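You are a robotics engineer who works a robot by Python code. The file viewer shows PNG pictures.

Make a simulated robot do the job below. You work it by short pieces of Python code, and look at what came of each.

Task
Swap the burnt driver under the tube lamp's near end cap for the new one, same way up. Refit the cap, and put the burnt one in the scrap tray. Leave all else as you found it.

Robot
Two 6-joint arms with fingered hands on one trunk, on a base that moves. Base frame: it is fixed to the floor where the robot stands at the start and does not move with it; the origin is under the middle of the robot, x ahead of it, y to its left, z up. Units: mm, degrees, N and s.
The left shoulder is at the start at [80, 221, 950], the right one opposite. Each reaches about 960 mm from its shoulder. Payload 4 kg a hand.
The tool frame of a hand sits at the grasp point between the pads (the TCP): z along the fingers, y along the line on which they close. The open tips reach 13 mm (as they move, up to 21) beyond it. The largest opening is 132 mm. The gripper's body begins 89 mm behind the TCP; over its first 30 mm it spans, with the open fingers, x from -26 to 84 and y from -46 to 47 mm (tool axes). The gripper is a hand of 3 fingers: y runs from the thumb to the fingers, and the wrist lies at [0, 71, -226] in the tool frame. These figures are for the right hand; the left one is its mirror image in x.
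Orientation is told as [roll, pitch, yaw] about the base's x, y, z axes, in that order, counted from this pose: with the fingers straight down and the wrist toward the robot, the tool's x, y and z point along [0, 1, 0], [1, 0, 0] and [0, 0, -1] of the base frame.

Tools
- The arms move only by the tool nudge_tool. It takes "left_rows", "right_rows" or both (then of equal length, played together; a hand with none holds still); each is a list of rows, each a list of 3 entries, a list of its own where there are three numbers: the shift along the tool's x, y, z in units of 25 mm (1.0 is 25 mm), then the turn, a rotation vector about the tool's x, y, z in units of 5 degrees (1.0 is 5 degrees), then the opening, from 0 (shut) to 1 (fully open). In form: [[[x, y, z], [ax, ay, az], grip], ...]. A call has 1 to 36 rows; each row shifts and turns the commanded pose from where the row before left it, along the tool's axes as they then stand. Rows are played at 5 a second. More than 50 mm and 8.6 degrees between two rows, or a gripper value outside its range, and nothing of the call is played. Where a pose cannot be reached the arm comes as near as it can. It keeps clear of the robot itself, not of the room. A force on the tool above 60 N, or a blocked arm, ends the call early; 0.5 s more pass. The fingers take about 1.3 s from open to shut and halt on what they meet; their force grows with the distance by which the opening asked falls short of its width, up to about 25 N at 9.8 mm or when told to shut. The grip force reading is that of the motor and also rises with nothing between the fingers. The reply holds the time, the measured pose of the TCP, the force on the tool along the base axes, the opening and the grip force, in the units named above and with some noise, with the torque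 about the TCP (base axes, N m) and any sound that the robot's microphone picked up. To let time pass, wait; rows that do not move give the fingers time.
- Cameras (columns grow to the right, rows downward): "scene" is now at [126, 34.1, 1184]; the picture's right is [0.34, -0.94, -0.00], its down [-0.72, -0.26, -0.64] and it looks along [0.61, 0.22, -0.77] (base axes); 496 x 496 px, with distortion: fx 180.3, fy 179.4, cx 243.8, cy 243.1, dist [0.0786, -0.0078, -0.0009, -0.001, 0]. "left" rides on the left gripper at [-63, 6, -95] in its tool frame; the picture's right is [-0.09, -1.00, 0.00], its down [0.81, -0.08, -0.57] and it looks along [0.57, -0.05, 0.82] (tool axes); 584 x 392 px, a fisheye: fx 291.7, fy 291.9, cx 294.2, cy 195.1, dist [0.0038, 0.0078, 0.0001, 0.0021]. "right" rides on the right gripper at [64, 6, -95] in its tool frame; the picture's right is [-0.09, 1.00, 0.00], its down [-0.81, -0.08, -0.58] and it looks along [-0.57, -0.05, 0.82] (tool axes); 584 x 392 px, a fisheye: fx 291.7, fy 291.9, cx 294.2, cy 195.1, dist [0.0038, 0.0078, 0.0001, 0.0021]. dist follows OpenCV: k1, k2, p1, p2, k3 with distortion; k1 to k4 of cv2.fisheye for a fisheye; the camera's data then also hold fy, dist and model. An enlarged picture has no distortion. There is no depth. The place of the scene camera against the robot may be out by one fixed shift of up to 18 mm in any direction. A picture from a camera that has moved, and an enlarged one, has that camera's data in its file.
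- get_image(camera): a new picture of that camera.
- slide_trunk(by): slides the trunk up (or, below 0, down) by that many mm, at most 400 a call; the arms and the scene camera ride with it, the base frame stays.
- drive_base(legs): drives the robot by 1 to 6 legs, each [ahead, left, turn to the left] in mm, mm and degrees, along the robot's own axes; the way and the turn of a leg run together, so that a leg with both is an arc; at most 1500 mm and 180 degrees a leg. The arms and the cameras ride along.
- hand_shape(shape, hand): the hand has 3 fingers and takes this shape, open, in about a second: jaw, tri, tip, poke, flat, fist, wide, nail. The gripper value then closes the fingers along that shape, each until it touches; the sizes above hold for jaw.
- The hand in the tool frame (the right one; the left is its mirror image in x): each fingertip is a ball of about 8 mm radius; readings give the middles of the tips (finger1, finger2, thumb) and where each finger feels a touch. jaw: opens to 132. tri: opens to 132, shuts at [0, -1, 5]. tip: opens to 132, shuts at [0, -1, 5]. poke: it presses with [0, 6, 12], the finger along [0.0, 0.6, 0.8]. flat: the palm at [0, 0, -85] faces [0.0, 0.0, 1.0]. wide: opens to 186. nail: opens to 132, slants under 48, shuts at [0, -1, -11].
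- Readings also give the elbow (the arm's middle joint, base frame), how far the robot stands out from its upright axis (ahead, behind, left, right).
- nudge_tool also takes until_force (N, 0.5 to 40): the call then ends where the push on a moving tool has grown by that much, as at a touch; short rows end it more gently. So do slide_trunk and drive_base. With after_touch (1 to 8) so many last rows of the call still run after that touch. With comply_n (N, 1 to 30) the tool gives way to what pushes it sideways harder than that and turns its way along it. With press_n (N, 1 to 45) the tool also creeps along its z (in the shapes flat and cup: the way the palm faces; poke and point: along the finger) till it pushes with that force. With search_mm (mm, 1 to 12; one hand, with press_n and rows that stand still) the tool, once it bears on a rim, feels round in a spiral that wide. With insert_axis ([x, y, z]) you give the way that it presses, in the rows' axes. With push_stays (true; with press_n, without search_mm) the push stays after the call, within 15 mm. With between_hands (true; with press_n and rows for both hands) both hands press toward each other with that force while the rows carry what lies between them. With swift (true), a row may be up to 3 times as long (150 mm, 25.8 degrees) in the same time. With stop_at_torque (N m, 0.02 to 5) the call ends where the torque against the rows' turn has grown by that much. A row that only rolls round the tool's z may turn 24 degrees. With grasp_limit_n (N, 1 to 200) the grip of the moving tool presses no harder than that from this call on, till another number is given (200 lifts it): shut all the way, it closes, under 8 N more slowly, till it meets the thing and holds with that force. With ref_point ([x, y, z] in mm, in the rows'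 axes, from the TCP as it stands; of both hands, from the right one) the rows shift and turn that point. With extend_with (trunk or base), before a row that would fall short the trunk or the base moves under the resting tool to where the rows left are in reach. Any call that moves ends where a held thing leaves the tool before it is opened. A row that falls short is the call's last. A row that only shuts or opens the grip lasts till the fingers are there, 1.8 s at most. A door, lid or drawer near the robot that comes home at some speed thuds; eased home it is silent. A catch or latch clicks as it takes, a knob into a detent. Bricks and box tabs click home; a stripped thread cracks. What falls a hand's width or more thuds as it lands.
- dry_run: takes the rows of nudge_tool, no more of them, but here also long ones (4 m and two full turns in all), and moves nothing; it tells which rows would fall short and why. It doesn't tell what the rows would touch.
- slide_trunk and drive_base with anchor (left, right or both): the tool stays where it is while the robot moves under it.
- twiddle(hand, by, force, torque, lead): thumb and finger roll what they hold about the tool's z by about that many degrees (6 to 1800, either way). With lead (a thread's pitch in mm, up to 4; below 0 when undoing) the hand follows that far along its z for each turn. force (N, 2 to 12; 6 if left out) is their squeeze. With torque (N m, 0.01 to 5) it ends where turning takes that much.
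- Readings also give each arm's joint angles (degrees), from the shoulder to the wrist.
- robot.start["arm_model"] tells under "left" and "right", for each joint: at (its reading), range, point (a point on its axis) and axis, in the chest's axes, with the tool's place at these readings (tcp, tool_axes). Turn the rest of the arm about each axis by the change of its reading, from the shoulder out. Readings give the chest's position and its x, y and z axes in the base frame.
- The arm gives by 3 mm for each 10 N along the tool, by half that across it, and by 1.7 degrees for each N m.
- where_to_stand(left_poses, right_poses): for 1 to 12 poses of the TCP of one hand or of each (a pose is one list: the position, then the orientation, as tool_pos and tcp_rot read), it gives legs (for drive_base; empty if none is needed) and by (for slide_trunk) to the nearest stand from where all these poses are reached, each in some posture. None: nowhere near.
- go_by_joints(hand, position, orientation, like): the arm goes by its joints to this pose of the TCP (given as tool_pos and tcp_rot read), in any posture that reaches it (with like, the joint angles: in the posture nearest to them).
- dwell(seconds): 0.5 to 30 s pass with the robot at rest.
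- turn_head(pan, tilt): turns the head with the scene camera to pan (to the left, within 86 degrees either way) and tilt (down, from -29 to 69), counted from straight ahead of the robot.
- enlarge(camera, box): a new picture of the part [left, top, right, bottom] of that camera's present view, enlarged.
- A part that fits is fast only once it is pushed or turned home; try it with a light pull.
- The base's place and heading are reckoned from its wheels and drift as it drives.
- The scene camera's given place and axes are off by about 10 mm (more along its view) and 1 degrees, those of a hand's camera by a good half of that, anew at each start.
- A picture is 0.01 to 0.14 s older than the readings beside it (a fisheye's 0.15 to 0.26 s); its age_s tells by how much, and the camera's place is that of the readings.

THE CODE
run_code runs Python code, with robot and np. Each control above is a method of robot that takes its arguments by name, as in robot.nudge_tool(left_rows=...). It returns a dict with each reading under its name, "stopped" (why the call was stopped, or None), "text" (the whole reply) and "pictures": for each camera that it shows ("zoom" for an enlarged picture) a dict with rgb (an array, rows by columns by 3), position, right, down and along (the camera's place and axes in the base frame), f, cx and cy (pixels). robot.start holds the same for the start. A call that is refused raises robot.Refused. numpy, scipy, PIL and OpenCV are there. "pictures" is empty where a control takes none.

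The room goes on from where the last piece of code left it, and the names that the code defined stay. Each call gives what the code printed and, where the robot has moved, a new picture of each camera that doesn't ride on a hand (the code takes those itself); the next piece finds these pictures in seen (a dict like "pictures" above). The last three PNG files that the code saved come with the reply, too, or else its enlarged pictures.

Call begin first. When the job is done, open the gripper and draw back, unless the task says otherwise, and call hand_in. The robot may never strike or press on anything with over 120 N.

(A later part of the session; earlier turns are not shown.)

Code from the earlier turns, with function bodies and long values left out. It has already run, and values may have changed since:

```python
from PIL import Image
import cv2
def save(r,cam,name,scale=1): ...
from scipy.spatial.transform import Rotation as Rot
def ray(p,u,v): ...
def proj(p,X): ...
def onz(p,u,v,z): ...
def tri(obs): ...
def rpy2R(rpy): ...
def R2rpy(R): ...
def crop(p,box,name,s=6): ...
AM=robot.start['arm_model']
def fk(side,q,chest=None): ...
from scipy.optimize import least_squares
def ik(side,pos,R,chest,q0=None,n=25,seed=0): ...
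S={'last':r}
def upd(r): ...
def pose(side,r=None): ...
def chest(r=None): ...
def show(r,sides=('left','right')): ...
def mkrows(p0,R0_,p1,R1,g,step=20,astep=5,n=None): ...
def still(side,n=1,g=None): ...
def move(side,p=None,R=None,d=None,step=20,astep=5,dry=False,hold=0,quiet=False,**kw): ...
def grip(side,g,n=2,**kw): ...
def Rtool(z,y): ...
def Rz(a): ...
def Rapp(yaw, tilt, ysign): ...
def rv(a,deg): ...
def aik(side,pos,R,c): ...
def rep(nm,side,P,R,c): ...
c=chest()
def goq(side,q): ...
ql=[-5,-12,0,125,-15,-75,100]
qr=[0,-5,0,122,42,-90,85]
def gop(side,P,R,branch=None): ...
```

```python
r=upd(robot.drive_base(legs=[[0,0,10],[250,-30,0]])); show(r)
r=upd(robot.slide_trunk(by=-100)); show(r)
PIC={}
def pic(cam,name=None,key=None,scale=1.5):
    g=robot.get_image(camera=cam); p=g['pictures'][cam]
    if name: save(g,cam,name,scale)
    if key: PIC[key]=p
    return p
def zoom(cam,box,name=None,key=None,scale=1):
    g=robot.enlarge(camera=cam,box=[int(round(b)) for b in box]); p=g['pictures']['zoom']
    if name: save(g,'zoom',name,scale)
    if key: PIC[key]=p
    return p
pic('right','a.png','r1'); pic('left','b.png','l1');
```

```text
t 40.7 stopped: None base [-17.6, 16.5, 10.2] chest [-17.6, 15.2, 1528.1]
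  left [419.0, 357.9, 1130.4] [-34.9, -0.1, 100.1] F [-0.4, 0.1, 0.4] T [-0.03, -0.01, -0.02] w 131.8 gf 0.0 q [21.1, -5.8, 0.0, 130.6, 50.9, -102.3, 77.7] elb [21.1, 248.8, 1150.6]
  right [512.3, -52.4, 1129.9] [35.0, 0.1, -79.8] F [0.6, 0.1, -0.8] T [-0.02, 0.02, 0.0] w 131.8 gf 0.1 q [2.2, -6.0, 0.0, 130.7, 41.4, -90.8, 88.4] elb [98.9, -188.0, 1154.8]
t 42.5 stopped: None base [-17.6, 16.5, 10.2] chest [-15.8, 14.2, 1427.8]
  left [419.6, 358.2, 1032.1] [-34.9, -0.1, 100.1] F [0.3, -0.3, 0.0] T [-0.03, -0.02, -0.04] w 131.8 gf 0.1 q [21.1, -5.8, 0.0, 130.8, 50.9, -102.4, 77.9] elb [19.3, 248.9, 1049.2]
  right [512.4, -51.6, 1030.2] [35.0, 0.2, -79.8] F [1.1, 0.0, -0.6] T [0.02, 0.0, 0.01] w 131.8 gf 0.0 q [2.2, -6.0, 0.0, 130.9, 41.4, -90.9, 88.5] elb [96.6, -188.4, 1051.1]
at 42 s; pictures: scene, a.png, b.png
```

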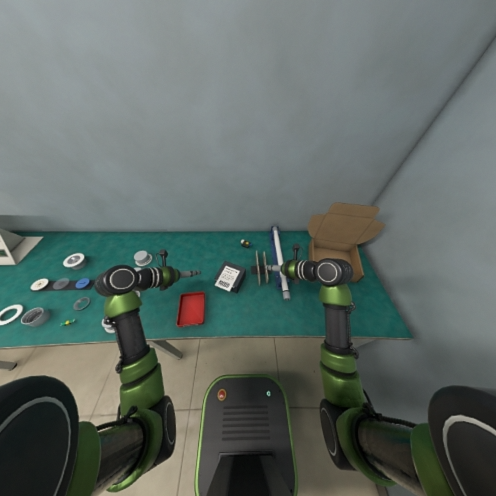

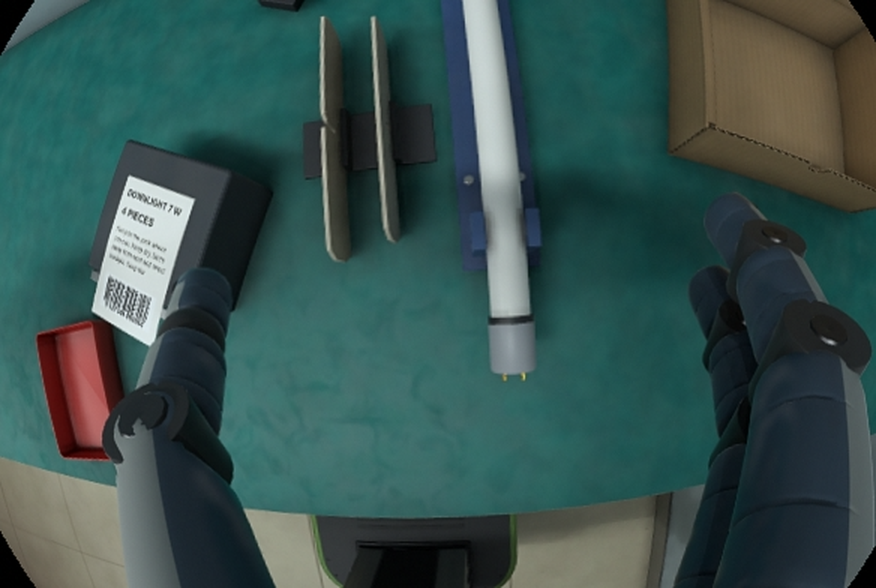

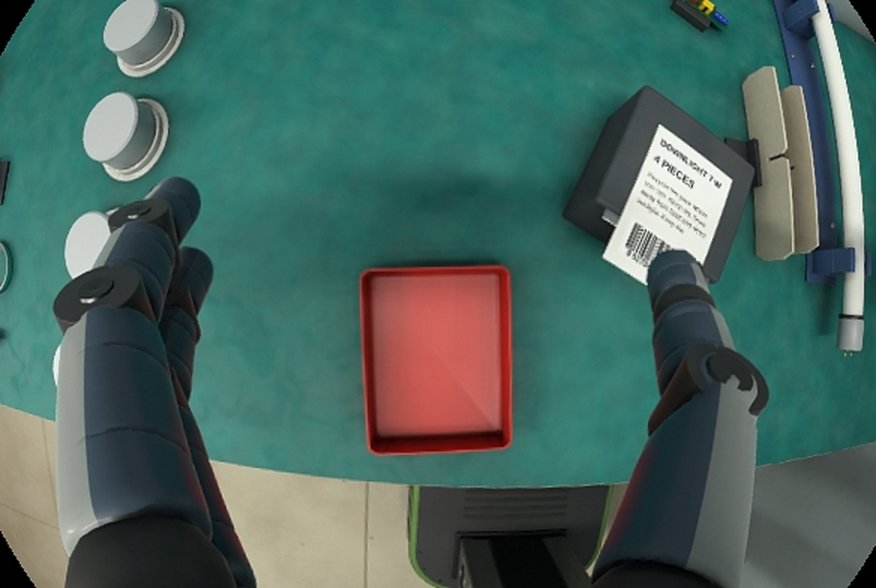

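```python
def zat(cam,X,half,name=None,key=None,p=None,scale=1):
    p=p or pic(cam); u,v=proj(p,X); W,H=p['rgb'].shape[1],p['rgb'].shape[0]
    hw,hh=half*W/H,half
    u=np.clip(u,hw,W-hw); v=np.clip(v,hh,H-hh)
    return zoom(cam,[u-hw,v-hh,u+hw,v+hh],name,key,scale)
z=zoom('right',[240,110,440,270],'a.png','z1',1.5); print({k:v for k,v in z.items() if k!='rgb'},z['rgb'].shape)
r=move('right',p=[430,-110,990],R=Rapp(10,35,-1))
pic('right','b.png','r2')
z=zat('right',[480,-92,875],65,'c.png','z2',scale=1.5)
```

```text
{'position': array([ 511.7,  -58.1, 1144.5]), 'right': array([ 0.1, -1. , -0.1]), 'down': array([-1. , -0.1,  0. ]), 'along': array([-0. ,  0.1, -1. ]), 'f': 772.5, 'cx': 149.3, 'cy': 307.9, 'age_s': 0.185} (584, 584, 3)
t 44.0 stopped: None base [-17.6, 16.5, 10.2] chest [-17.5, 15.9, 1427.8]
  right [449.6, -98.9, 998.2] [50.7, -0.2, -79.8] F [-1.5, 0.0, -0.5] T [-0.01, 0.02, -0.01] w 131.8 gf 0.0 q [13.6, -29.1, 0.0, 135.4, 52.4, -74.2, 57.0] elb [-53.4, -177.6, 1086.2]
   > right hand out of reach, approached as far as the arm can: row 5 (row 5: the arm would meet the robot's body; short by 6.0 mm and 1.0 degrees)
   > right joints allow a turn about the tool's z of: [0.0, -270.0]
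at 44 s; pictures: scene, a.png, b.png, c.png
```

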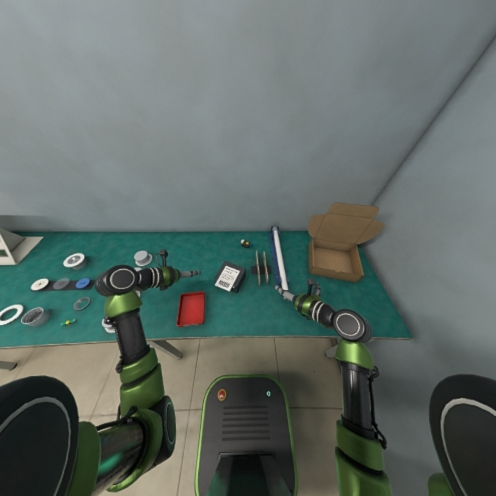

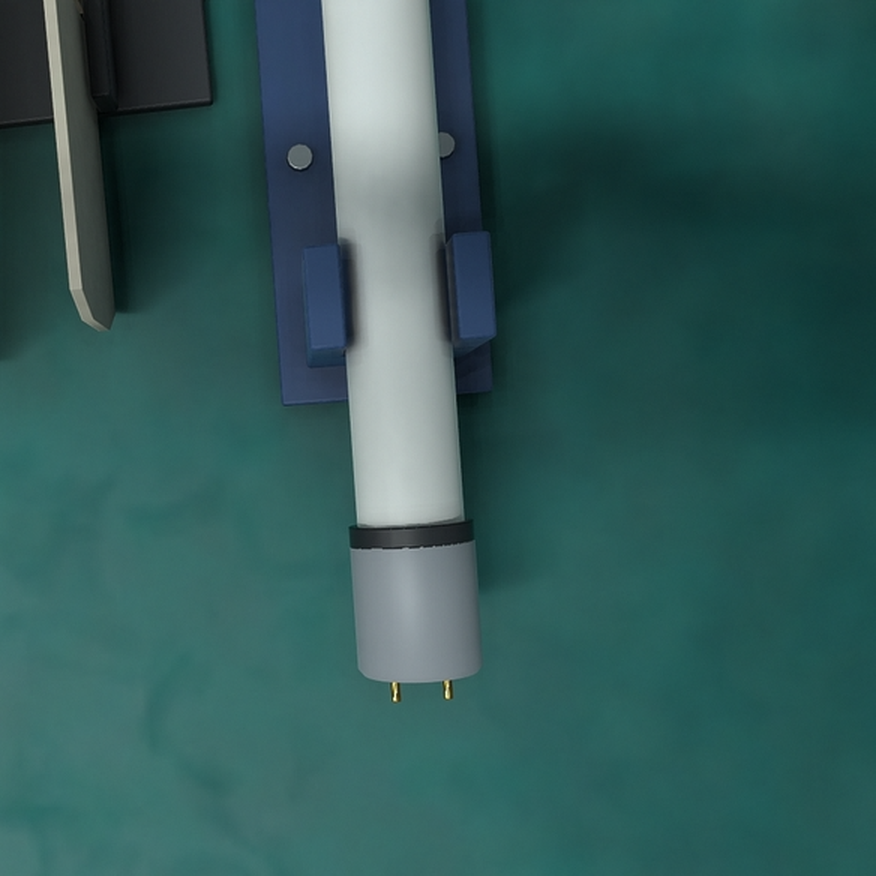

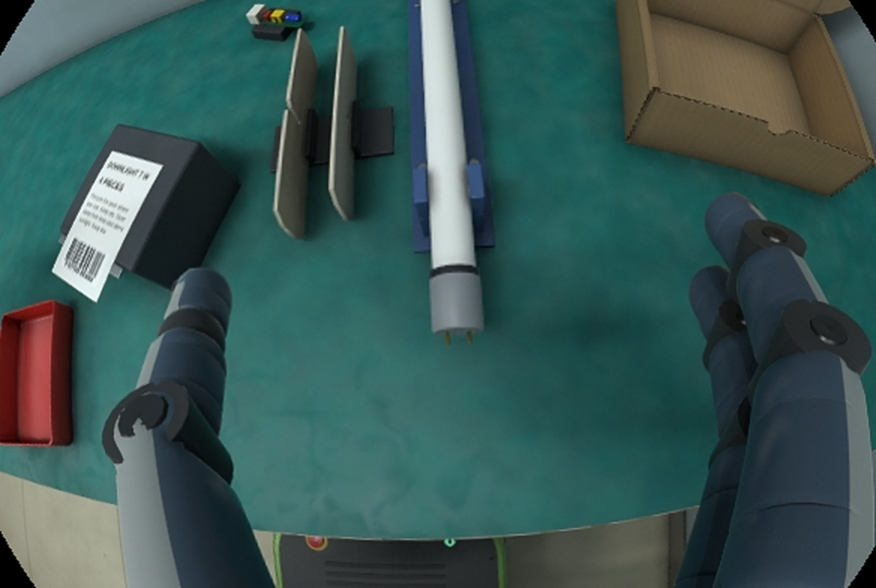

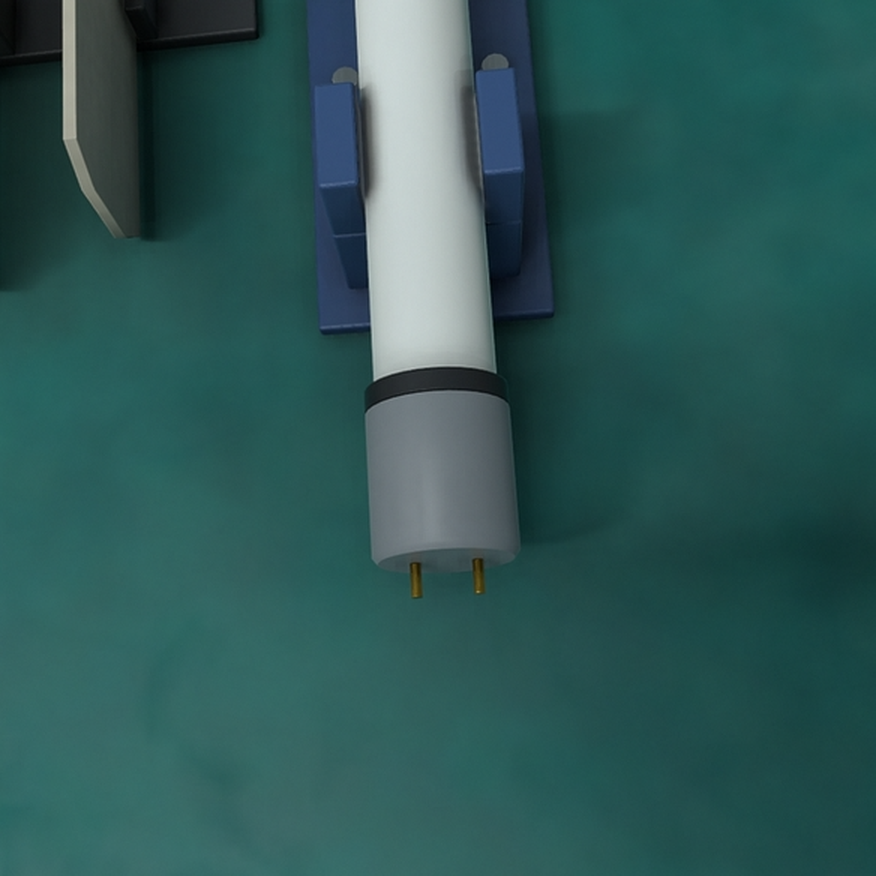

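```python
def T(*obs,s=1.5):
    return tri([(PIC[k],(u+.5)/s-.5,(v+.5)/s-.5) for k,u,v in obs])
for n,a,b in [('pinL',(396,701),(417,596)),('pinR',(448,698),(479,592)),('screwL',(300,157),(345,77)),('baseL',(283,403),(321,330)),('baseR',(492,390),(554,313)),('clipL near',(310,348),(318,186)),('clipL far',(305,248),(316,86)),('clipR near',(495,335),(523,169)),('clipR far',(489,233),(513,68))]:
    print(n,T(('z1',*a),('z2',*b)))
print(PIC['z2']['position'],PIC['z2']['f'])
```

```text
pinL (array([453.4, -91. , 850.9]), [0.39, 0.39])
pinR (array([ 455.6, -103.8,  850.9]), [0.49, 0.49])
screwL (array([598.7, -52.1, 807.6]), [0.2, 0.2])
baseL (array([527.5, -54.5, 801.7]), [0.35, 0.35])
baseR (array([ 537.4, -114.6,  802.7]), [0.42, 0.42])
clipL near (array([538.6, -60.2, 861.8]), [0.39, 0.39])
clipL far (array([562.6, -56.5, 862.4]), [0.33, 0.33])
clipR near (array([ 546.1, -104.1,  862.2]), [0.35, 0.35])
clipR far (array([570.2, -99.8, 862.9]), [0.53, 0.53])
[ 415.7 -109.  1107.5] 834.1
at 44 s; pictures: none, as the robot has not moved
```

```python
def zat(cam,X,half,name=None,key=None,scale=1.5):
    p=pic(cam); u,v=proj(p,X); W,H=p['rgb'].shape[1],p['rgb'].shape[0]
    u=np.clip(u,half,W-half); v=np.clip(v,half,H-half)
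    return zoom(cam,[u-half,v-half,u+half,v+half],name,key,scale)
r=move('right',p=[500,-95,1010],R=Rapp(10,55,-1))
rep('l','left',[740,200,960],Rapp(0,50,1),chest())
r=move('left',p=[700,230,1000],R=Rapp(0,50,1),step=30)
p=pic('left','a.png','l2')
print(onz(PIC['r2'],278/1.5,15/1.5,825))
zat('left',onz(PIC['r2'],278/1.5,15/1.5,825),55,'b.png','zl2');
```

```text
t 45.4 stopped: None base [-17.6, 16.5, 10.2] chest [-17.7, 16.2, 1427.0]
  right [498.3, -92.8, 1009.7] [34.9, 0.2, -80.2] F [-0.1, 0.6, 0.6] T [-0.01, 0.03, 0.01] w 131.8 gf 0.1 q [10.0, -10.3, 0.0, 131.2, 45.2, -92.5, 81.5] elb [67.3, -188.8, 1055.8]
   > right joints allow a turn about the tool's z of: [80.0, -30.0]
   l [([-8, 32, 0, 65, -134, 67, -115], 30), ([-8, 32, 0, 65, 46, -67, 65], 48)] elb [ 251.  257. 1130.]
t 48.3 stopped: None base [-17.6, 16.5, 10.2] chest [-16.0, 16.2, 1428.1]
  left [699.9, 230.2, 1000.9] [-39.9, -0.2, 90.4] F [-0.6, 0.4, -0.3] T [0.01, -0.05, 0.01] w 131.8 gf 0.1 q [-4.6, 25.6, 0.0, 82.1, 44.7, -76.5, 71.5] elb [217.7, 266.5, 1104.7]
   > left joints allow a turn about the tool's z of: [270.0, -80.0]
[785.4 134.3 825. ]
at 48 s; pictures: scene, a.png, b.png
```

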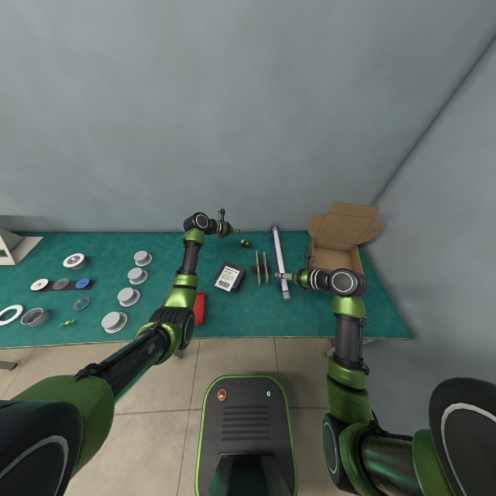

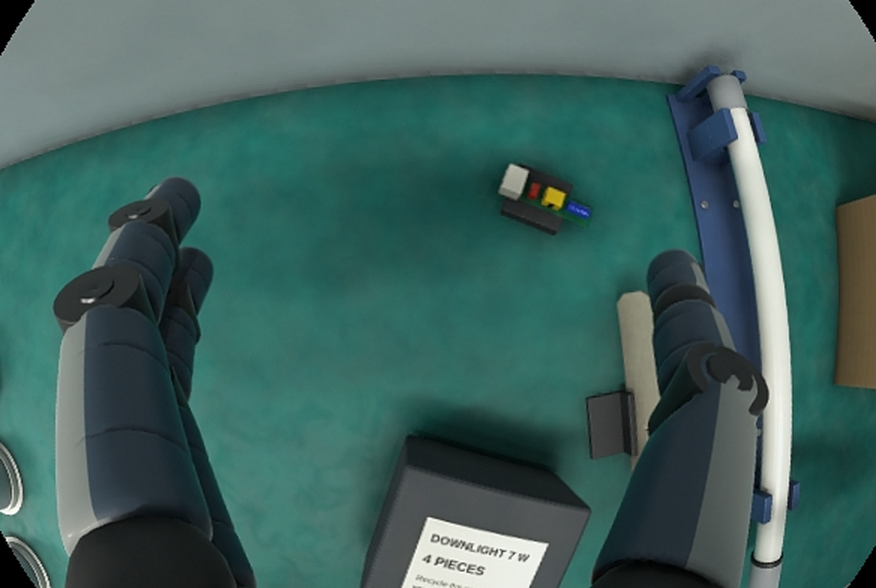

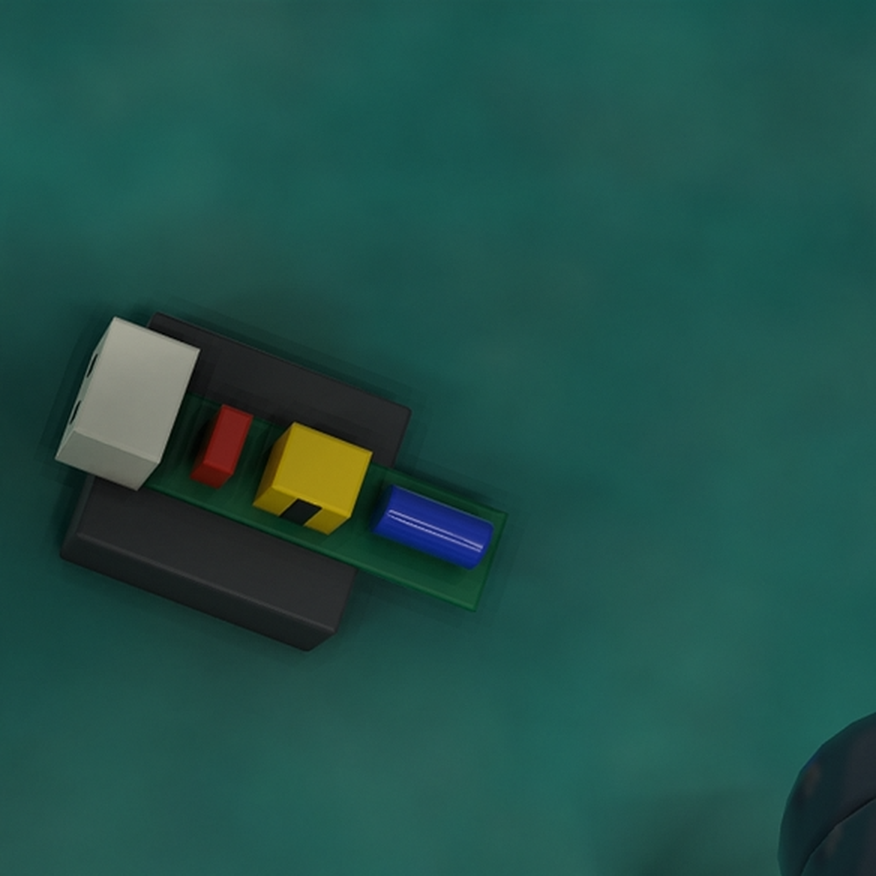

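```python
for h,t in [(-60,50),(-90,55),(-110,60),(-110,75),(-110,90)]:
    rep((h,t),'left',[770,190,930],Rapp(h,t,1),chest())
r=move('left',p=[745,215,920],R=Rapp(-50,45,1),step=25)
p=pic('left','a.png','l3')
zat('left',[785,138,825],55,'b.png','zl3');
zat('left',[900,-20,850],45,'c.png','zl3b');
```

```text
(-60, 50) [] elb None
   (-90, 55) [] elb None
   (-110, 60) [] elb None
   (-110, 75) [] elb None
   (-110, 90) [] elb None
t 50.8 stopped: None base [-17.6, 16.5, 10.2] chest [-15.5, 16.3, 1429.4]
  left [734.1, 217.6, 939.6] [-44.1, 0.6, 52.1] F [-0.1, 0.2, -0.1] T [0.0, 0.05, -0.02] w 131.8 gf 0.0 q [0.8, 56.9, 0.0, 12.7, 56.0, -86.4, 11.8] elb [349.7, 308.1, 1253.0]
   > left hand out of reach, approached as far as the arm can: row 9 (row 9: the arm is stretched; short by 7.0 mm and 3.0 degrees)
   > left joints allow a turn about the tool's z of: [210.0, -10.0]
at 51 s; pictures: scene, a.png, b.png, c.png
```

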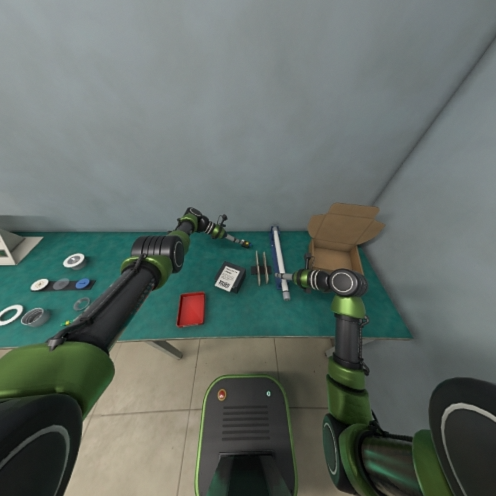

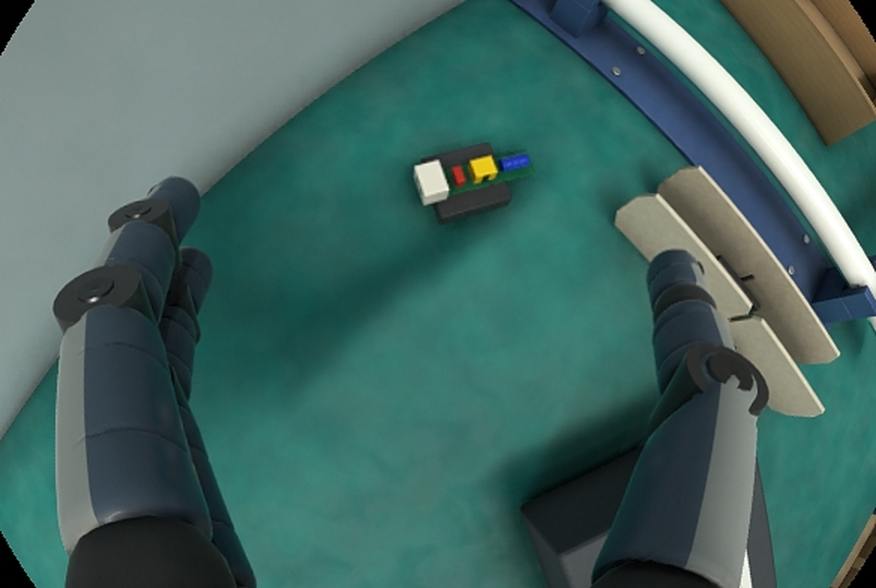

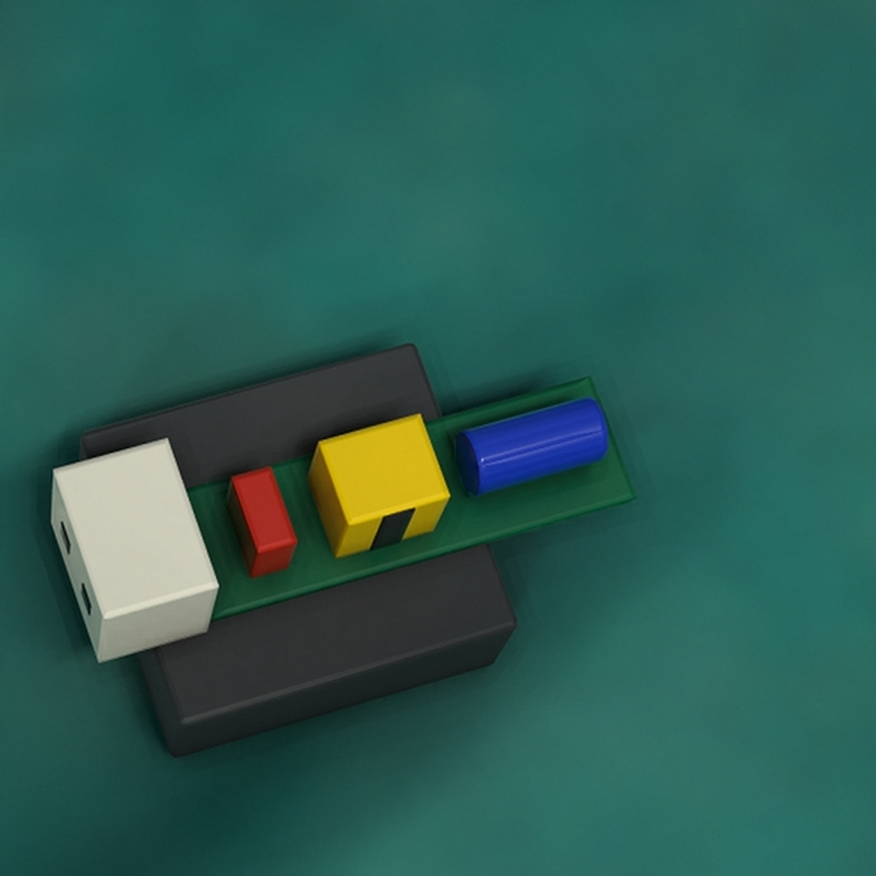

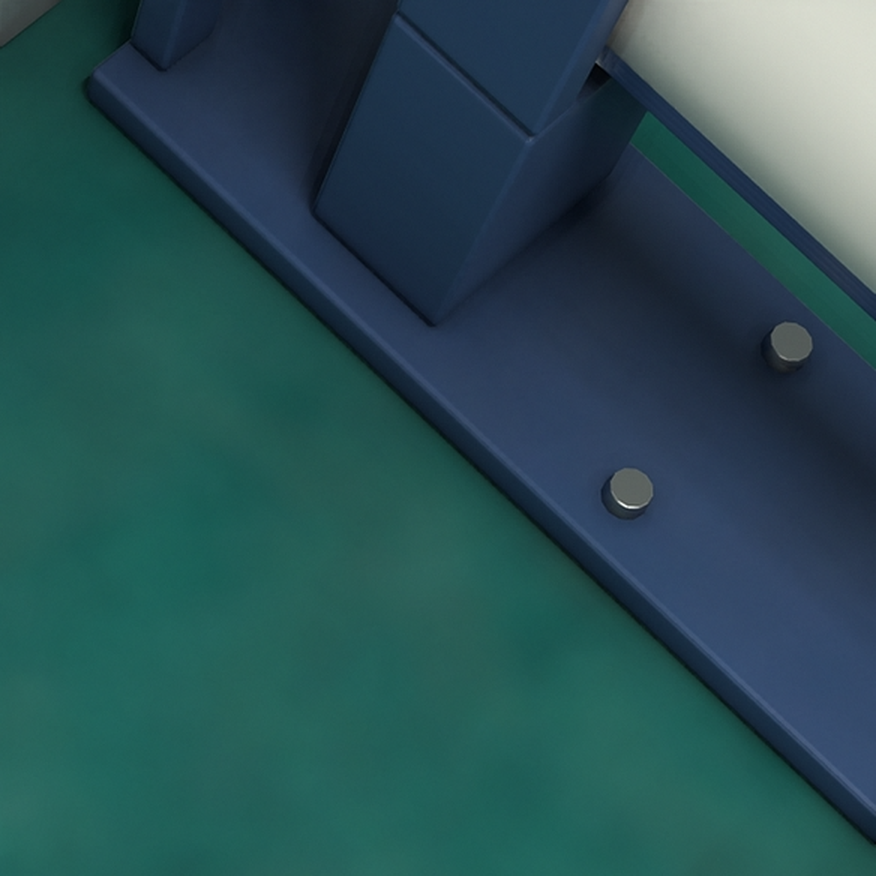

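```python
for n,a,b in [('W far out',(115,318),(53,468)),('W far in',(199,350),(167,439)),('W near out',(75,429),(107,617)),('W near in',(160,462),(218,587)),('W near out bot',(56,459),(100,661)),('W near in bot',(137,489),(208,631)),('B far tip',(507,513),(590,378)),('B near tip',(476,609),(635,497)),('Y top far out',(294,423),(319,441)),('Y top far in',(372,452),(420,414)),('Y top near in',(350,517),(449,496)),('blk top near',(337,631),(515,625)),('blk bot',(309,651),(494,664)),('blk far',(411,408),(414,345))]:
    print(n,T(('zl2',*a),('zl3',*b)))
print(PIC['zl2']['position'],PIC['zl3']['position'])
r=move('left',p=[640,230,1010],R=Rapp(-20,50,1),step=25)
```

```text
W far out (array([791.6, 185.6, 864.4]), [2.21, 2.21])
W far in (array([790.1, 173. , 859.9]), [2.06, 2.06])
W near out (array([779.2, 187.8, 855.2]), [2.37, 2.37])
W near in (array([777.7, 174.5, 849.2]), [2.21, 2.21])
W near out bot (array([781. , 186.8, 836.7]), [2.5, 2.5])
W near in bot (array([777.4, 174.8, 837.3]), [2.34, 2.34])
B far tip (array([780. , 118.8, 834.2]), [1.95, 1.95])
B near tip (array([766.4, 120.7, 829.6]), [2.1, 2.1])
Y top far out (array([784.9, 156.5, 850.2]), [2.17, 2.17])
Y top far in (array([782.8, 144.2, 847.2]), [2.03, 2.03])
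Y top near in (array([774.6, 145.1, 842.8]), [2.2, 2.2])
blk top near (array([762.1, 140.1, 825.2]), [2.15, 2.15])
blk bot (array([761.4, 140.8, 814.4]), [2.29, 2.29])
blk far (array([792.5, 136.3, 839.6]), [1.78, 1.78])
[ 685.8  235.4 1111.9] [ 721.8  235.1 1049.8]
t 52.6 stopped: None base [-17.6, 16.5, 10.2] chest [-15.8, 16.6, 1430.6]
  left [637.4, 229.1, 1009.1] [-39.9, 0.2, 70.2] F [-0.6, 0.3, 0.4] T [-0.04, -0.01, 0.04] w 131.8 gf 0.1 q [0.7, 22.5, 0.0, 88.1, 54.2, -96.8, 58.2] elb [196.8, 279.8, 1099.6]
   > left joints allow a turn about the tool's z of: [40.0, -100.0]
at 53 s; pictures: scene
```

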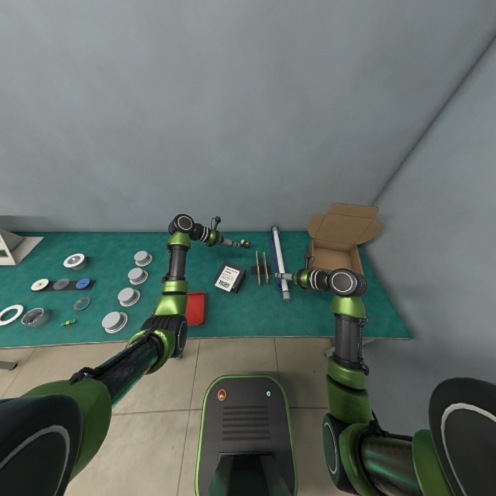

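```python
import time
L,e=tri([(PIC['r1'],128/1.5,298/1.5),(PIC['l1'],645/1.5,245/1.5),(PIC['r2'],86/1.5,262/1.5)]); print('barcode',L,e)
L2,e=tri([(PIC['r1'],153/1.5,203/1.5),(PIC['l1'],690/1.5,163/1.5),(PIC['l2'],482/1.5,548/1.5)]); print('title',L2,e)
LAB=(L+L2)/2
CAM={'right':np.array([64,6,-95.]),'left':np.array([-63,6,-95.])}
ALONG={'right':np.array([-0.57,-0.05,0.82]),'left':np.array([0.57,-0.05,0.82])}
def viewpose(side,X,R,dist,off=(0,0,0)):
    return np.array(X)-R@(CAM[side]+ALONG[side]*dist)+np.array(off)
plans={}
for side,ys,lst in [('right',-1,[(10,55,0),(10,35,0),(40,35,0),(65,50,0),(45,70,0),(10,75,0),(-15,55,0),(20,55,25),(20,50,-25)]),('left',1,[(0,55,0),(0,35,0),(-30,35,0),(-55,50,0),(-35,70,0),(0,75,0),(25,55,0),(-10,55,-25),(-10,50,25)])]:
    plans[side]=[]
    for h,t,roll in lst:
        R=Rot.from_rotvec(Rz(h)@[np.radians(roll),0,0]).as_matrix()@Rapp(h,t,ys)
        P=viewpose(side,LAB,R,240)
        s=aik(side,P,R,chest()); q=[x for x in s if x[0][5]<0]
        print(side,h,t,roll,P,q[0][0].round() if q else None,round(q[0][1]) if q else None, fk(side,q[0][0],chest())[2][3] if q else None)
        plans[side].append((P,R))
```

```text
barcode [481.5 213.9 863.3] [3.89, 7.13, 3.42]
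title [557.3 188.6 871.2] [2.38, 3.62, 1.98]
right 10 55 0 [521.7 195.6 992.4] [-33.   9.   0. 106.  19. -67. 111.] 41 [ 170.  -120.7 1066.5]
right 10 35 0 [479.4 188.1 985.3] [-42.  -5.   0. 111.   4. -43. 110.] 36 [ 103.5 -182.4 1053.8]
right 40 35 0 [491.3 169.9 985.3] [-22.  -4.   0. 111.  52. -67.  57.] 36 [ 107.7 -182.3 1053.9]
right 65 50 0 [520.7 190.  992. ] [ -17.   16.    0.   94.   56. -102.   54.] 13 [ 226.  -122.9 1081.5]
right 45 70 0 [547.4 220.8 987.8] [-24.  27.   0.  84.  43. -97.  83.] 18 [ 267.9  -72.1 1113.8]
right 10 75 0 [563.7 203.  984.4] [-26.  25.   0.  88.  29. -82. 115.] 33 [ 253.1  -73.5 1105.9]
right -15 55 0 [519.  195.1 992.4] [-41.  12.   0. 102.  -9. -64. 144.] 28 [ 172.   -96.4 1072.2]
right 20 55 25 [540.5 146.9 978.1] [-13.   3.   0. 102.  63. -67.  83.] 45 [ 155.2 -163.7 1058.6]
right 20 50 -25 [494.1 242.4 982.9] [-47.  15.   0.  97.  -2. -75. 104.] 40 [ 172.7  -76.2 1078.1]
left 0 55 0 [521.4 207.3 993. ] [ -5.   2.   0. 115.  43. -87.  82.] 28 [  70.7  251.6 1057.3]
left 0 35 0 [478.3 207.3 986.1] [ -4. -16.   0. 121.  51. -66.  58.] 26 [ -44.   240.1 1059.8]
left -30 35 0 [486.8 227.  986.1] [  11.   -2.    0.  108.   66. -103.   36.] 12 [  46.5  257.3 1055. ]
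left -55 50 0 [519.2 212.  992.7] [   4.   18.    0.   91.   59. -127.   36.] -12 [ 169.8  286.4 1086.8]
left -35 70 0 [551.1 186.4 988.1] [  -6.   23.    0.   91.   49. -118.   65.] -3 [ 200.4  262.  1099.6]
left 0 75 0 [564.3 207.3 984.7] [  -7.   19.    0.   96.   42. -100.   94.] 15 [ 181.4  257.6 1089.9]
left 25 55 0 [518.7 207.6 993. ] [-15.  -1.   0. 118.  21. -70. 108.] 29 [  51.1  244.9 1055.2]
left -10 55 -25 [531.6 258.6 978.6] [  13.   10.    0.   94.   74. -100.   69.] 15 [ 115.3  287.5 1068.2]
left -10 50 25 [502.4 156.  983.4] [-23.  -3.   0. 119.  18. -84.  74.] 28 [  41.5  243.  1054.6]
at 53 s; pictures: none, as the robot has not moved
```

```python
CAL={'left':[],'right':[]}
def calviews(side,idx):
    for i in idx:
        P,R=plans[side][i]
        r=move(side,p=P,R=R,step=30,astep=7,quiet=True,hold=2)
        if 'out of reach' in r['text'] or r['stopped']: print(side,i,'short',r['stopped'])
        robot.dwell(seconds=0.5)
        z=zat(side,LAB,85); CAL[side].append((z,S['last']))
calviews('left',[0,1,2,7,5,6,8])
r=move('left',p=[430,470,1060],R=Rapp(20,55,1),step=30)
calviews('right',[0,1,2,3,4,5,6,8,7])
r=move('right',p=[500,-95,1010],R=Rapp(10,55,-1),step=30)
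Image.fromarray(np.vstack([np.hstack([z['rgb'] for z,_ in CAL[s][:4]]) for s in CAL])).resize((1600,800)).save('a.png')
```

```text
t 70.7 stopped: None base [-17.6, 16.5, 10.2] chest [-16.0, 17.0, 1430.5]
  left [430.9, 471.6, 1058.3] [-34.8, 0.1, 109.9] F [-0.5, 0.1, 0.4] T [0.02, 0.01, -0.01] w 131.8 gf 0.2 q [32.9, 5.1, 0.0, 123.9, 52.8, -106.2, 80.0] elb [73.6, 295.5, 1064.6]
   > left joints allow a turn about the tool's z of: [10.0, -90.0]
t 94.3 stopped: None base [-17.6, 16.5, 10.2] chest [-17.0, 16.0, 1430.1]
  right [499.6, -95.4, 1009.6] [35.1, -0.3, -80.4] F [0.5, -0.1, -0.3] T [0.01, 0.0, -0.02] w 131.8 gf 0.1 q [10.0, -10.6, 0.0, 131.0, 44.8, -91.9, 80.9] elb [68.7, -187.4, 1051.9]
   > right joints allow a turn about the tool's z of: [80.0, -30.0]
at 94 s; pictures: scene, a.png
```

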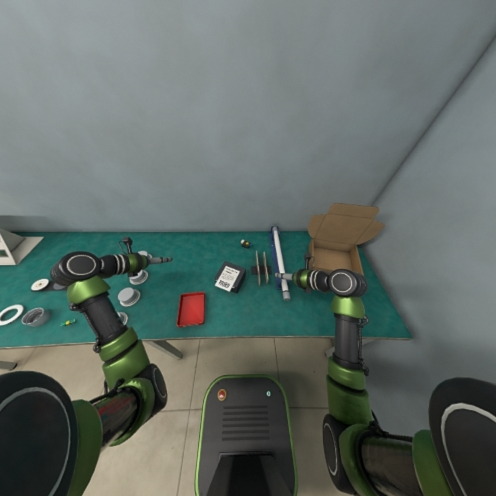

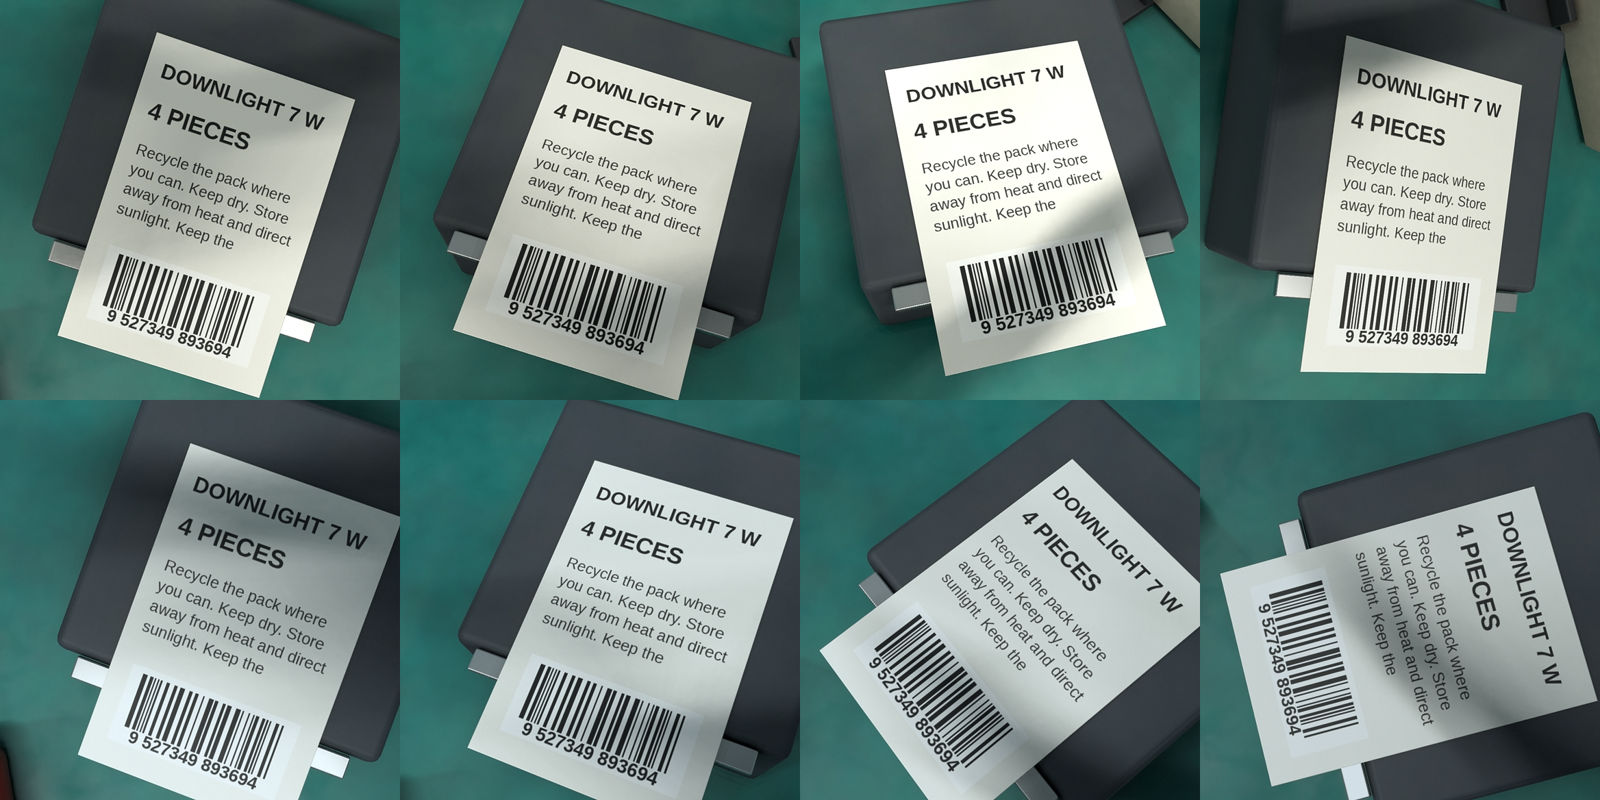

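```python
np.set_printoptions(precision=2,suppress=True)
sift=cv2.SIFT_create(4000)
ref=CAL['left'][0][0]; gray=lambda p: cv2.cvtColor(p['rgb'],cv2.COLOR_RGB2GRAY)
k0,d0=sift.detectAndCompute(gray(ref),None)
gp=np.array([[165,70],[322,120],[110,300],[248,345],[200,200],[140,180],[285,230]],float)*584/400
OBS=[]
for s in CAL:
    for z,rr in CAL[s]:
        k,d=sift.detectAndCompute(gray(z),None)
        m=[a for a,b in cv2.BFMatcher().knnMatch(d0,d,k=2) if a.distance<0.75*b.distance]
        A=np.float32([k0[a.queryIdx].pt for a in m]);B=np.float32([k[a.trainIdx].pt for a in m])
        H,inl=cv2.findHomography(A,B,cv2.RANSAC,1.0)
        OBS.append((s,z,cv2.perspectiveTransform(gp[None],H)[0])); print(s,int(inl.sum()),end='; ')
def corr(p,x):
    M=np.c_[p['right'],p['down'],p['along']]; q=dict(p)
    q['position']=np.array(p['position'])+M@x[3:6]; M2=M@Rot.from_rotvec(np.radians(x[:3])).as_matrix()
    q['right'],q['down'],q['along']=M2.T; return q
X0=np.array([onz(ref,u,v,867) for u,v in gp])
nv=len(OBS)
def res(x):
    cs={'left':x[:6],'right':x[6:12]}; X=x[12:12+21].reshape(7,3); pv=x[33:].reshape(nv,6); o=[]
    for i,(s,z,uv) in enumerate(OBS):
        q=corr(z,cs[s]+pv[i]); o.append((np.array([proj(q,Y) for Y in X])-uv).ravel()/0.3)
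    o.append((pv/np.array([.12,.12,.12,.4,.4,.4])).ravel())
    o.append(x[:12]/np.array([.6,.6,.6,4,4,6]*2))
    return np.concatenate(o)
o=least_squares(res,np.r_[np.zeros(12),X0.ravel(),np.zeros(nv*6)])
cov=np.linalg.inv(o.jac.T@o.jac); sd=np.sqrt(np.diag(cov))
print(); print(o.cost,len(o.fun)-len(o.x)); print(o.x[:6],sd[:6]); print(o.x[6:12],sd[6:12]); print(o.x[12:33].reshape(7,3)); print(o.x[33:].reshape(nv,6))
CC={'left':o.x[:6].copy(),'right':o.x[6:12].copy()}
print(ref['right'],ref['position'],ref['f'],ref['cx'])
```

```text
left 823; left 427; left 402; left 355; left 433; left 476; left 397; right 443; right 437; right 412; right 396; right 453; right 407; right 452; right 425; right 366; 
32.92857047337282 203
[ 0.23  0.5   0.19  1.85  5.83 -6.82] [0.13 0.13 0.15 0.59 0.63 4.2 ]
[ 0.02 -0.36 -0.27 -5.67 -1.74  2.79] [0.13 0.12 0.14 0.56 0.58 4.04]
[[562.06 213.93 876.02]
 [548.29 154.24 875.97]
 [476.31 228.03 875.89]
 [462.78 176.01 875.85]
 [515.24 197.65 875.95]
 [521.01 220.21 875.97]
 [506.34 165.23 875.93]]
[[ 0.05 -0.02 -0.06 -0.08 -0.13  0.09]
 [ 0.07 -0.17 -0.01 -0.66 -0.27 -0.14]
 [-0.12  0.04  0.    0.14  0.44  0.13]
 [ 0.12 -0.02  0.01 -0.1  -0.49 -0.34]
 [-0.06  0.11  0.02  0.37  0.19  0.46]
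 [-0.1  -0.05 -0.08 -0.18  0.32  0.02]
 [ 0.04  0.14  0.13  0.53 -0.01 -0.26]
 [ 0.11 -0.05 -0.03 -0.14 -0.4   0.12]
 [ 0.1  -0.1   0.03 -0.25 -0.37  0.53]
 [-0.06 -0.02 -0.03  0.01  0.18  0.08]
 [ 0.    0.05 -0.05  0.13 -0.01  0.08]
 [-0.07  0.1   0.03  0.37  0.24  0.4 ]
 [-0.05  0.1   0.06  0.37  0.07 -0.31]
 [ 0.05  0.04 -0.02  0.05 -0.26 -0.75]
 [-0.11 -0.02  0.01 -0.1   0.62 -0.47]
 [ 0.02 -0.11 -0.01 -0.5  -0.09  0.34]]
[ 0.07 -1.    0.05] [ 519.2  212.9 1108. ] 945.2 292.4
at 94 s; pictures: none, as the robot has not moved
```

```python
LAB=np.array([515,197,876.])
def extra(side,ys,h):
    R=Rapp(h,55,ys)
    for dist,off in [(230,(-70,0,0)),(230,(75,0,0)),(200,(0,0,0)),(330,(0,0,0)),(260,(0,-55,0)),(260,(0,55,0))]:
        P=viewpose(side,LAB,R,dist,off)
        r=move(side,p=P,R=R,step=30,astep=7,quiet=True,hold=2)
        if 'out of reach' in r['text'] or r['stopped']: print(side,'short',r['stopped'])
        robot.dwell(seconds=0.5)
        z=zat(side,LAB,85); CAL[side].append((z,S['last']))
        k,d=sift.detectAndCompute(gray(z),None)
        m=[a for a,b in cv2.BFMatcher().knnMatch(d0,d,k=2) if a.distance<0.75*b.distance]
        A=np.float32([k0[a.queryIdx].pt for a in m]);B=np.float32([k[a.trainIdx].pt for a in m])
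        H,inl=cv2.findHomography(A,B,cv2.RANSAC,1.0)
        OBS.append((side,z,cv2.perspectiveTransform(gp[None],H)[0])); print(side,int(inl.sum()),end='; ')
extra('right',-1,10)
r=move('right',p=[500,-95,1010],R=Rapp(10,55,-1),step=30)
extra('left',1,5)
nv=len(OBS)
o=least_squares(res,np.r_[o.x[:33],np.zeros(nv*6)])
cov=np.linalg.inv(o.jac.T@o.jac); sd=np.sqrt(np.diag(cov))
print(); print(o.cost,len(o.fun)-len(o.x)); print(o.x[:6],sd[:6]); print(o.x[6:12],sd[6:12]); print(o.x[12:33].reshape(7,3)); print(o.x[33:].reshape(nv,6).std(0))
CC={'left':o.x[:6].copy(),'right':o.x[6:12].copy()}
```

```text
right 408; right 427; right 407; right 298; right 382; right 369; t 110.3 stopped: None base [-17.6, 16.5, 10.2] chest [-16.8, 17.2, 1429.2]
  right [500.0, -96.6, 1008.1] [35.1, 0.3, -80.1] F [0.3, -0.3, -0.2] T [0.02, 0.0, -0.01] w 131.8 gf 0.1 q [10.6, -10.5, 0.0, 130.6, 45.6, -92.1, 80.2] elb [67.2, -188.4, 1053.9]
   > right joints allow a turn about the tool's z of: [80.0, -30.0]
left 371; left 395; left 412; left 262; left 354; left 353; 
48.52971590512117 371
[ 0.17  0.56  0.23  1.5   5.32 -0.3 ] [0.1  0.11 0.12 0.5  0.5  0.68]
[-0.08 -0.3  -0.25 -5.6  -2.13  9.12] [0.1  0.1  0.12 0.48 0.47 0.66]
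[[560.97 213.5  875.86]
 [547.54 155.44 875.87]
 [477.53 227.26 875.79]
 [464.35 176.65 875.82]
 [515.41 197.69 875.85]
 [521.02 219.63 875.84]
 [506.74 166.14 875.86]]
[0.07 0.08 0.05 0.3  0.29 0.32]
at 123 s; pictures: scene, 168_zoom.png, 172_zoom.png, 176_zoom.png
```

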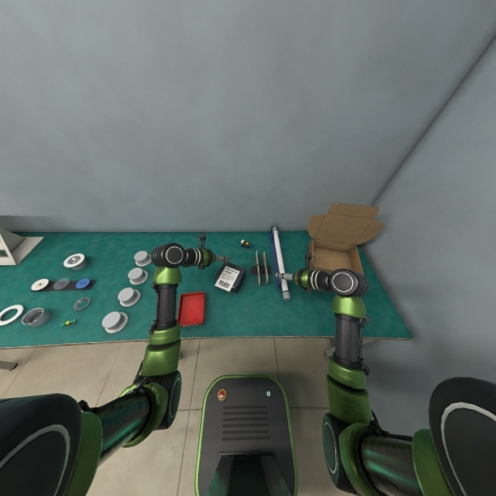

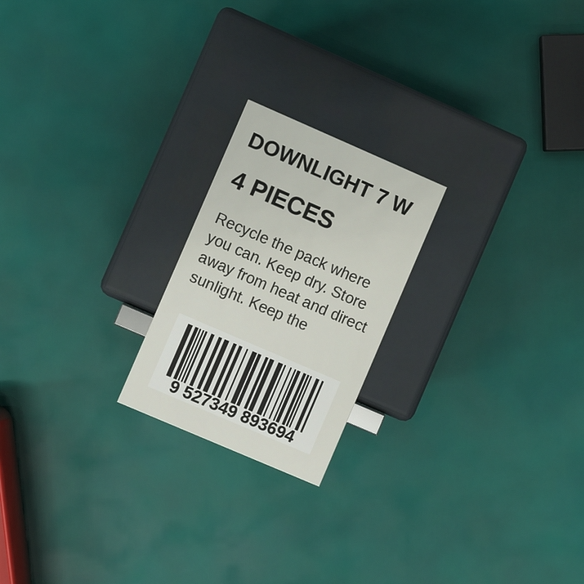

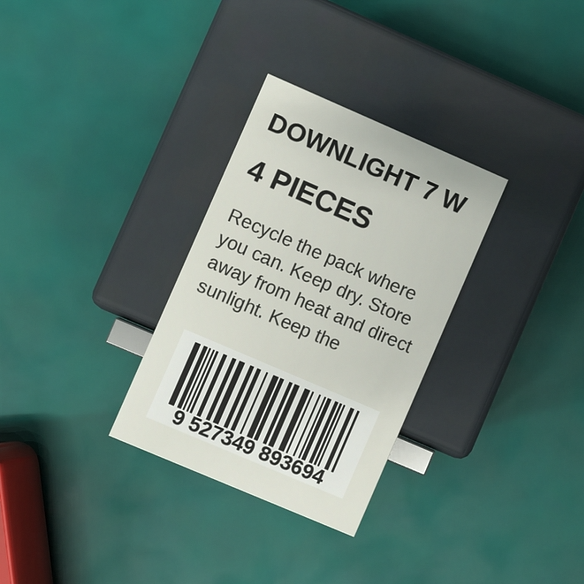

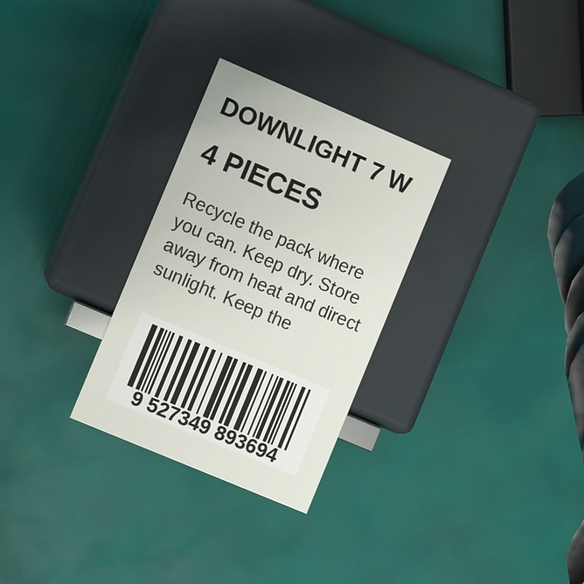

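```python
for k in list(PIC):
    side='right' if k in ('r1','r2','z1','z2') else 'left'
    PIC[k]=corr(PIC[k],CC[side])
def pic(cam,name=None,key=None,scale=1.5):
    g=robot.get_image(camera=cam); p=g['pictures'][cam]
    if cam in CC: p=corr(p,CC[cam])
    if name: save(g,cam,name,scale)
    if key: PIC[key]=p
    return p
def zoom(cam,box,name=None,key=None,scale=1):
    g=robot.enlarge(camera=cam,box=[int(round(b)) for b in box]); p=g['pictures']['zoom']
    if cam in CC: p=corr(p,CC[cam])
    if name: save(g,'zoom',name,scale)
    if key: PIC[key]=p
    return p
for n,a,b in [('pinL',(396,701),(417,596)),('pinR',(448,698),(479,592)),('screwL',(300,157),(345,77)),('baseL',(283,403),(321,330)),('baseR',(492,390),(554,313)),('clipL near',(310,348),(318,186)),('clipL far',(305,248),(316,86)),('clipR near',(495,335),(523,169)),('clipR far',(489,233),(513,68))]:
    print(n,T(('z1',*a),('z2',*b)))
r=move('left',p=[720,130,985],R=Rapp(25,45,1),step=30,hold=2)
zat('left',[785,148,825],45,'a.png','zl4')
r=move('left',p=[640,270,950],R=Rapp(-20,30,1),step=30,hold=2)
zat('left',[785,148,825],40,'b.png','zl5');
```

```text
pinL (array([455.82, -83.23, 847.65]), [0.0, 0.0])
pinR (array([458.07, -95.69, 847.72]), [0.1, 0.1])
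screwL (array([597.92, -44.2 , 805.65]), [0.13, 0.13])
baseL (array([528.21, -46.8 , 799.68]), [0.02, 0.02])
baseR (array([ 538.14, -105.67,  800.62]), [0.02, 0.02])
clipL near (array([539.24, -52.59, 858.74]), [0.06, 0.06])
clipL far (array([562.71, -48.86, 859.31]), [0.02, 0.02])
clipR near (array([546.76, -95.58, 858.99]), [0.01, 0.01])
clipR far (array([570.28, -91.29, 859.72]), [0.18, 0.18])
t 126.1 stopped: None base [-17.6, 16.5, 10.2] chest [-17.4, 15.5, 1429.7]
  left [721.2, 129.6, 985.3] [-45.3, 0.0, 115.1] F [0.7, 0.1, 0.6] T [-0.01, -0.02, 0.02] w 131.8 gf 0.0 q [-23.2, 25.4, 0.0, 77.2, 13.7, -46.5, 106.6] elb [209.7, 203.9, 1108.4]
   > left_mean force: [0.54, 0.03, -0.25]
   > right_mean force: [-0.28, 0.14, -0.03]
   > left joints allow a turn about the tool's z of: [310.0, -40.0]
t 128.7 stopped: None base [-17.6, 16.5, 10.2] chest [-17.7, 16.4, 1429.7]
  left [638.4, 271.3, 950.3] [-60.1, -0.1, 70.1] F [-0.9, -0.1, 0.0] T [-0.01, 0.05, -0.02] w 131.8 gf 0.1 q [8.7, 15.9, 0.0, 77.8, 67.0, -84.8, 26.3] elb [153.3, 295.4, 1078.6]
   > left_mean force: [-0.55, 0.22, -0.32]
   > right_mean force: [-0.16, -0.26, -0.04]
   > left joints allow a turn about the tool's z of: [360.0, -220.0]
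at 129 s; pictures: scene, a.png, b.png
```

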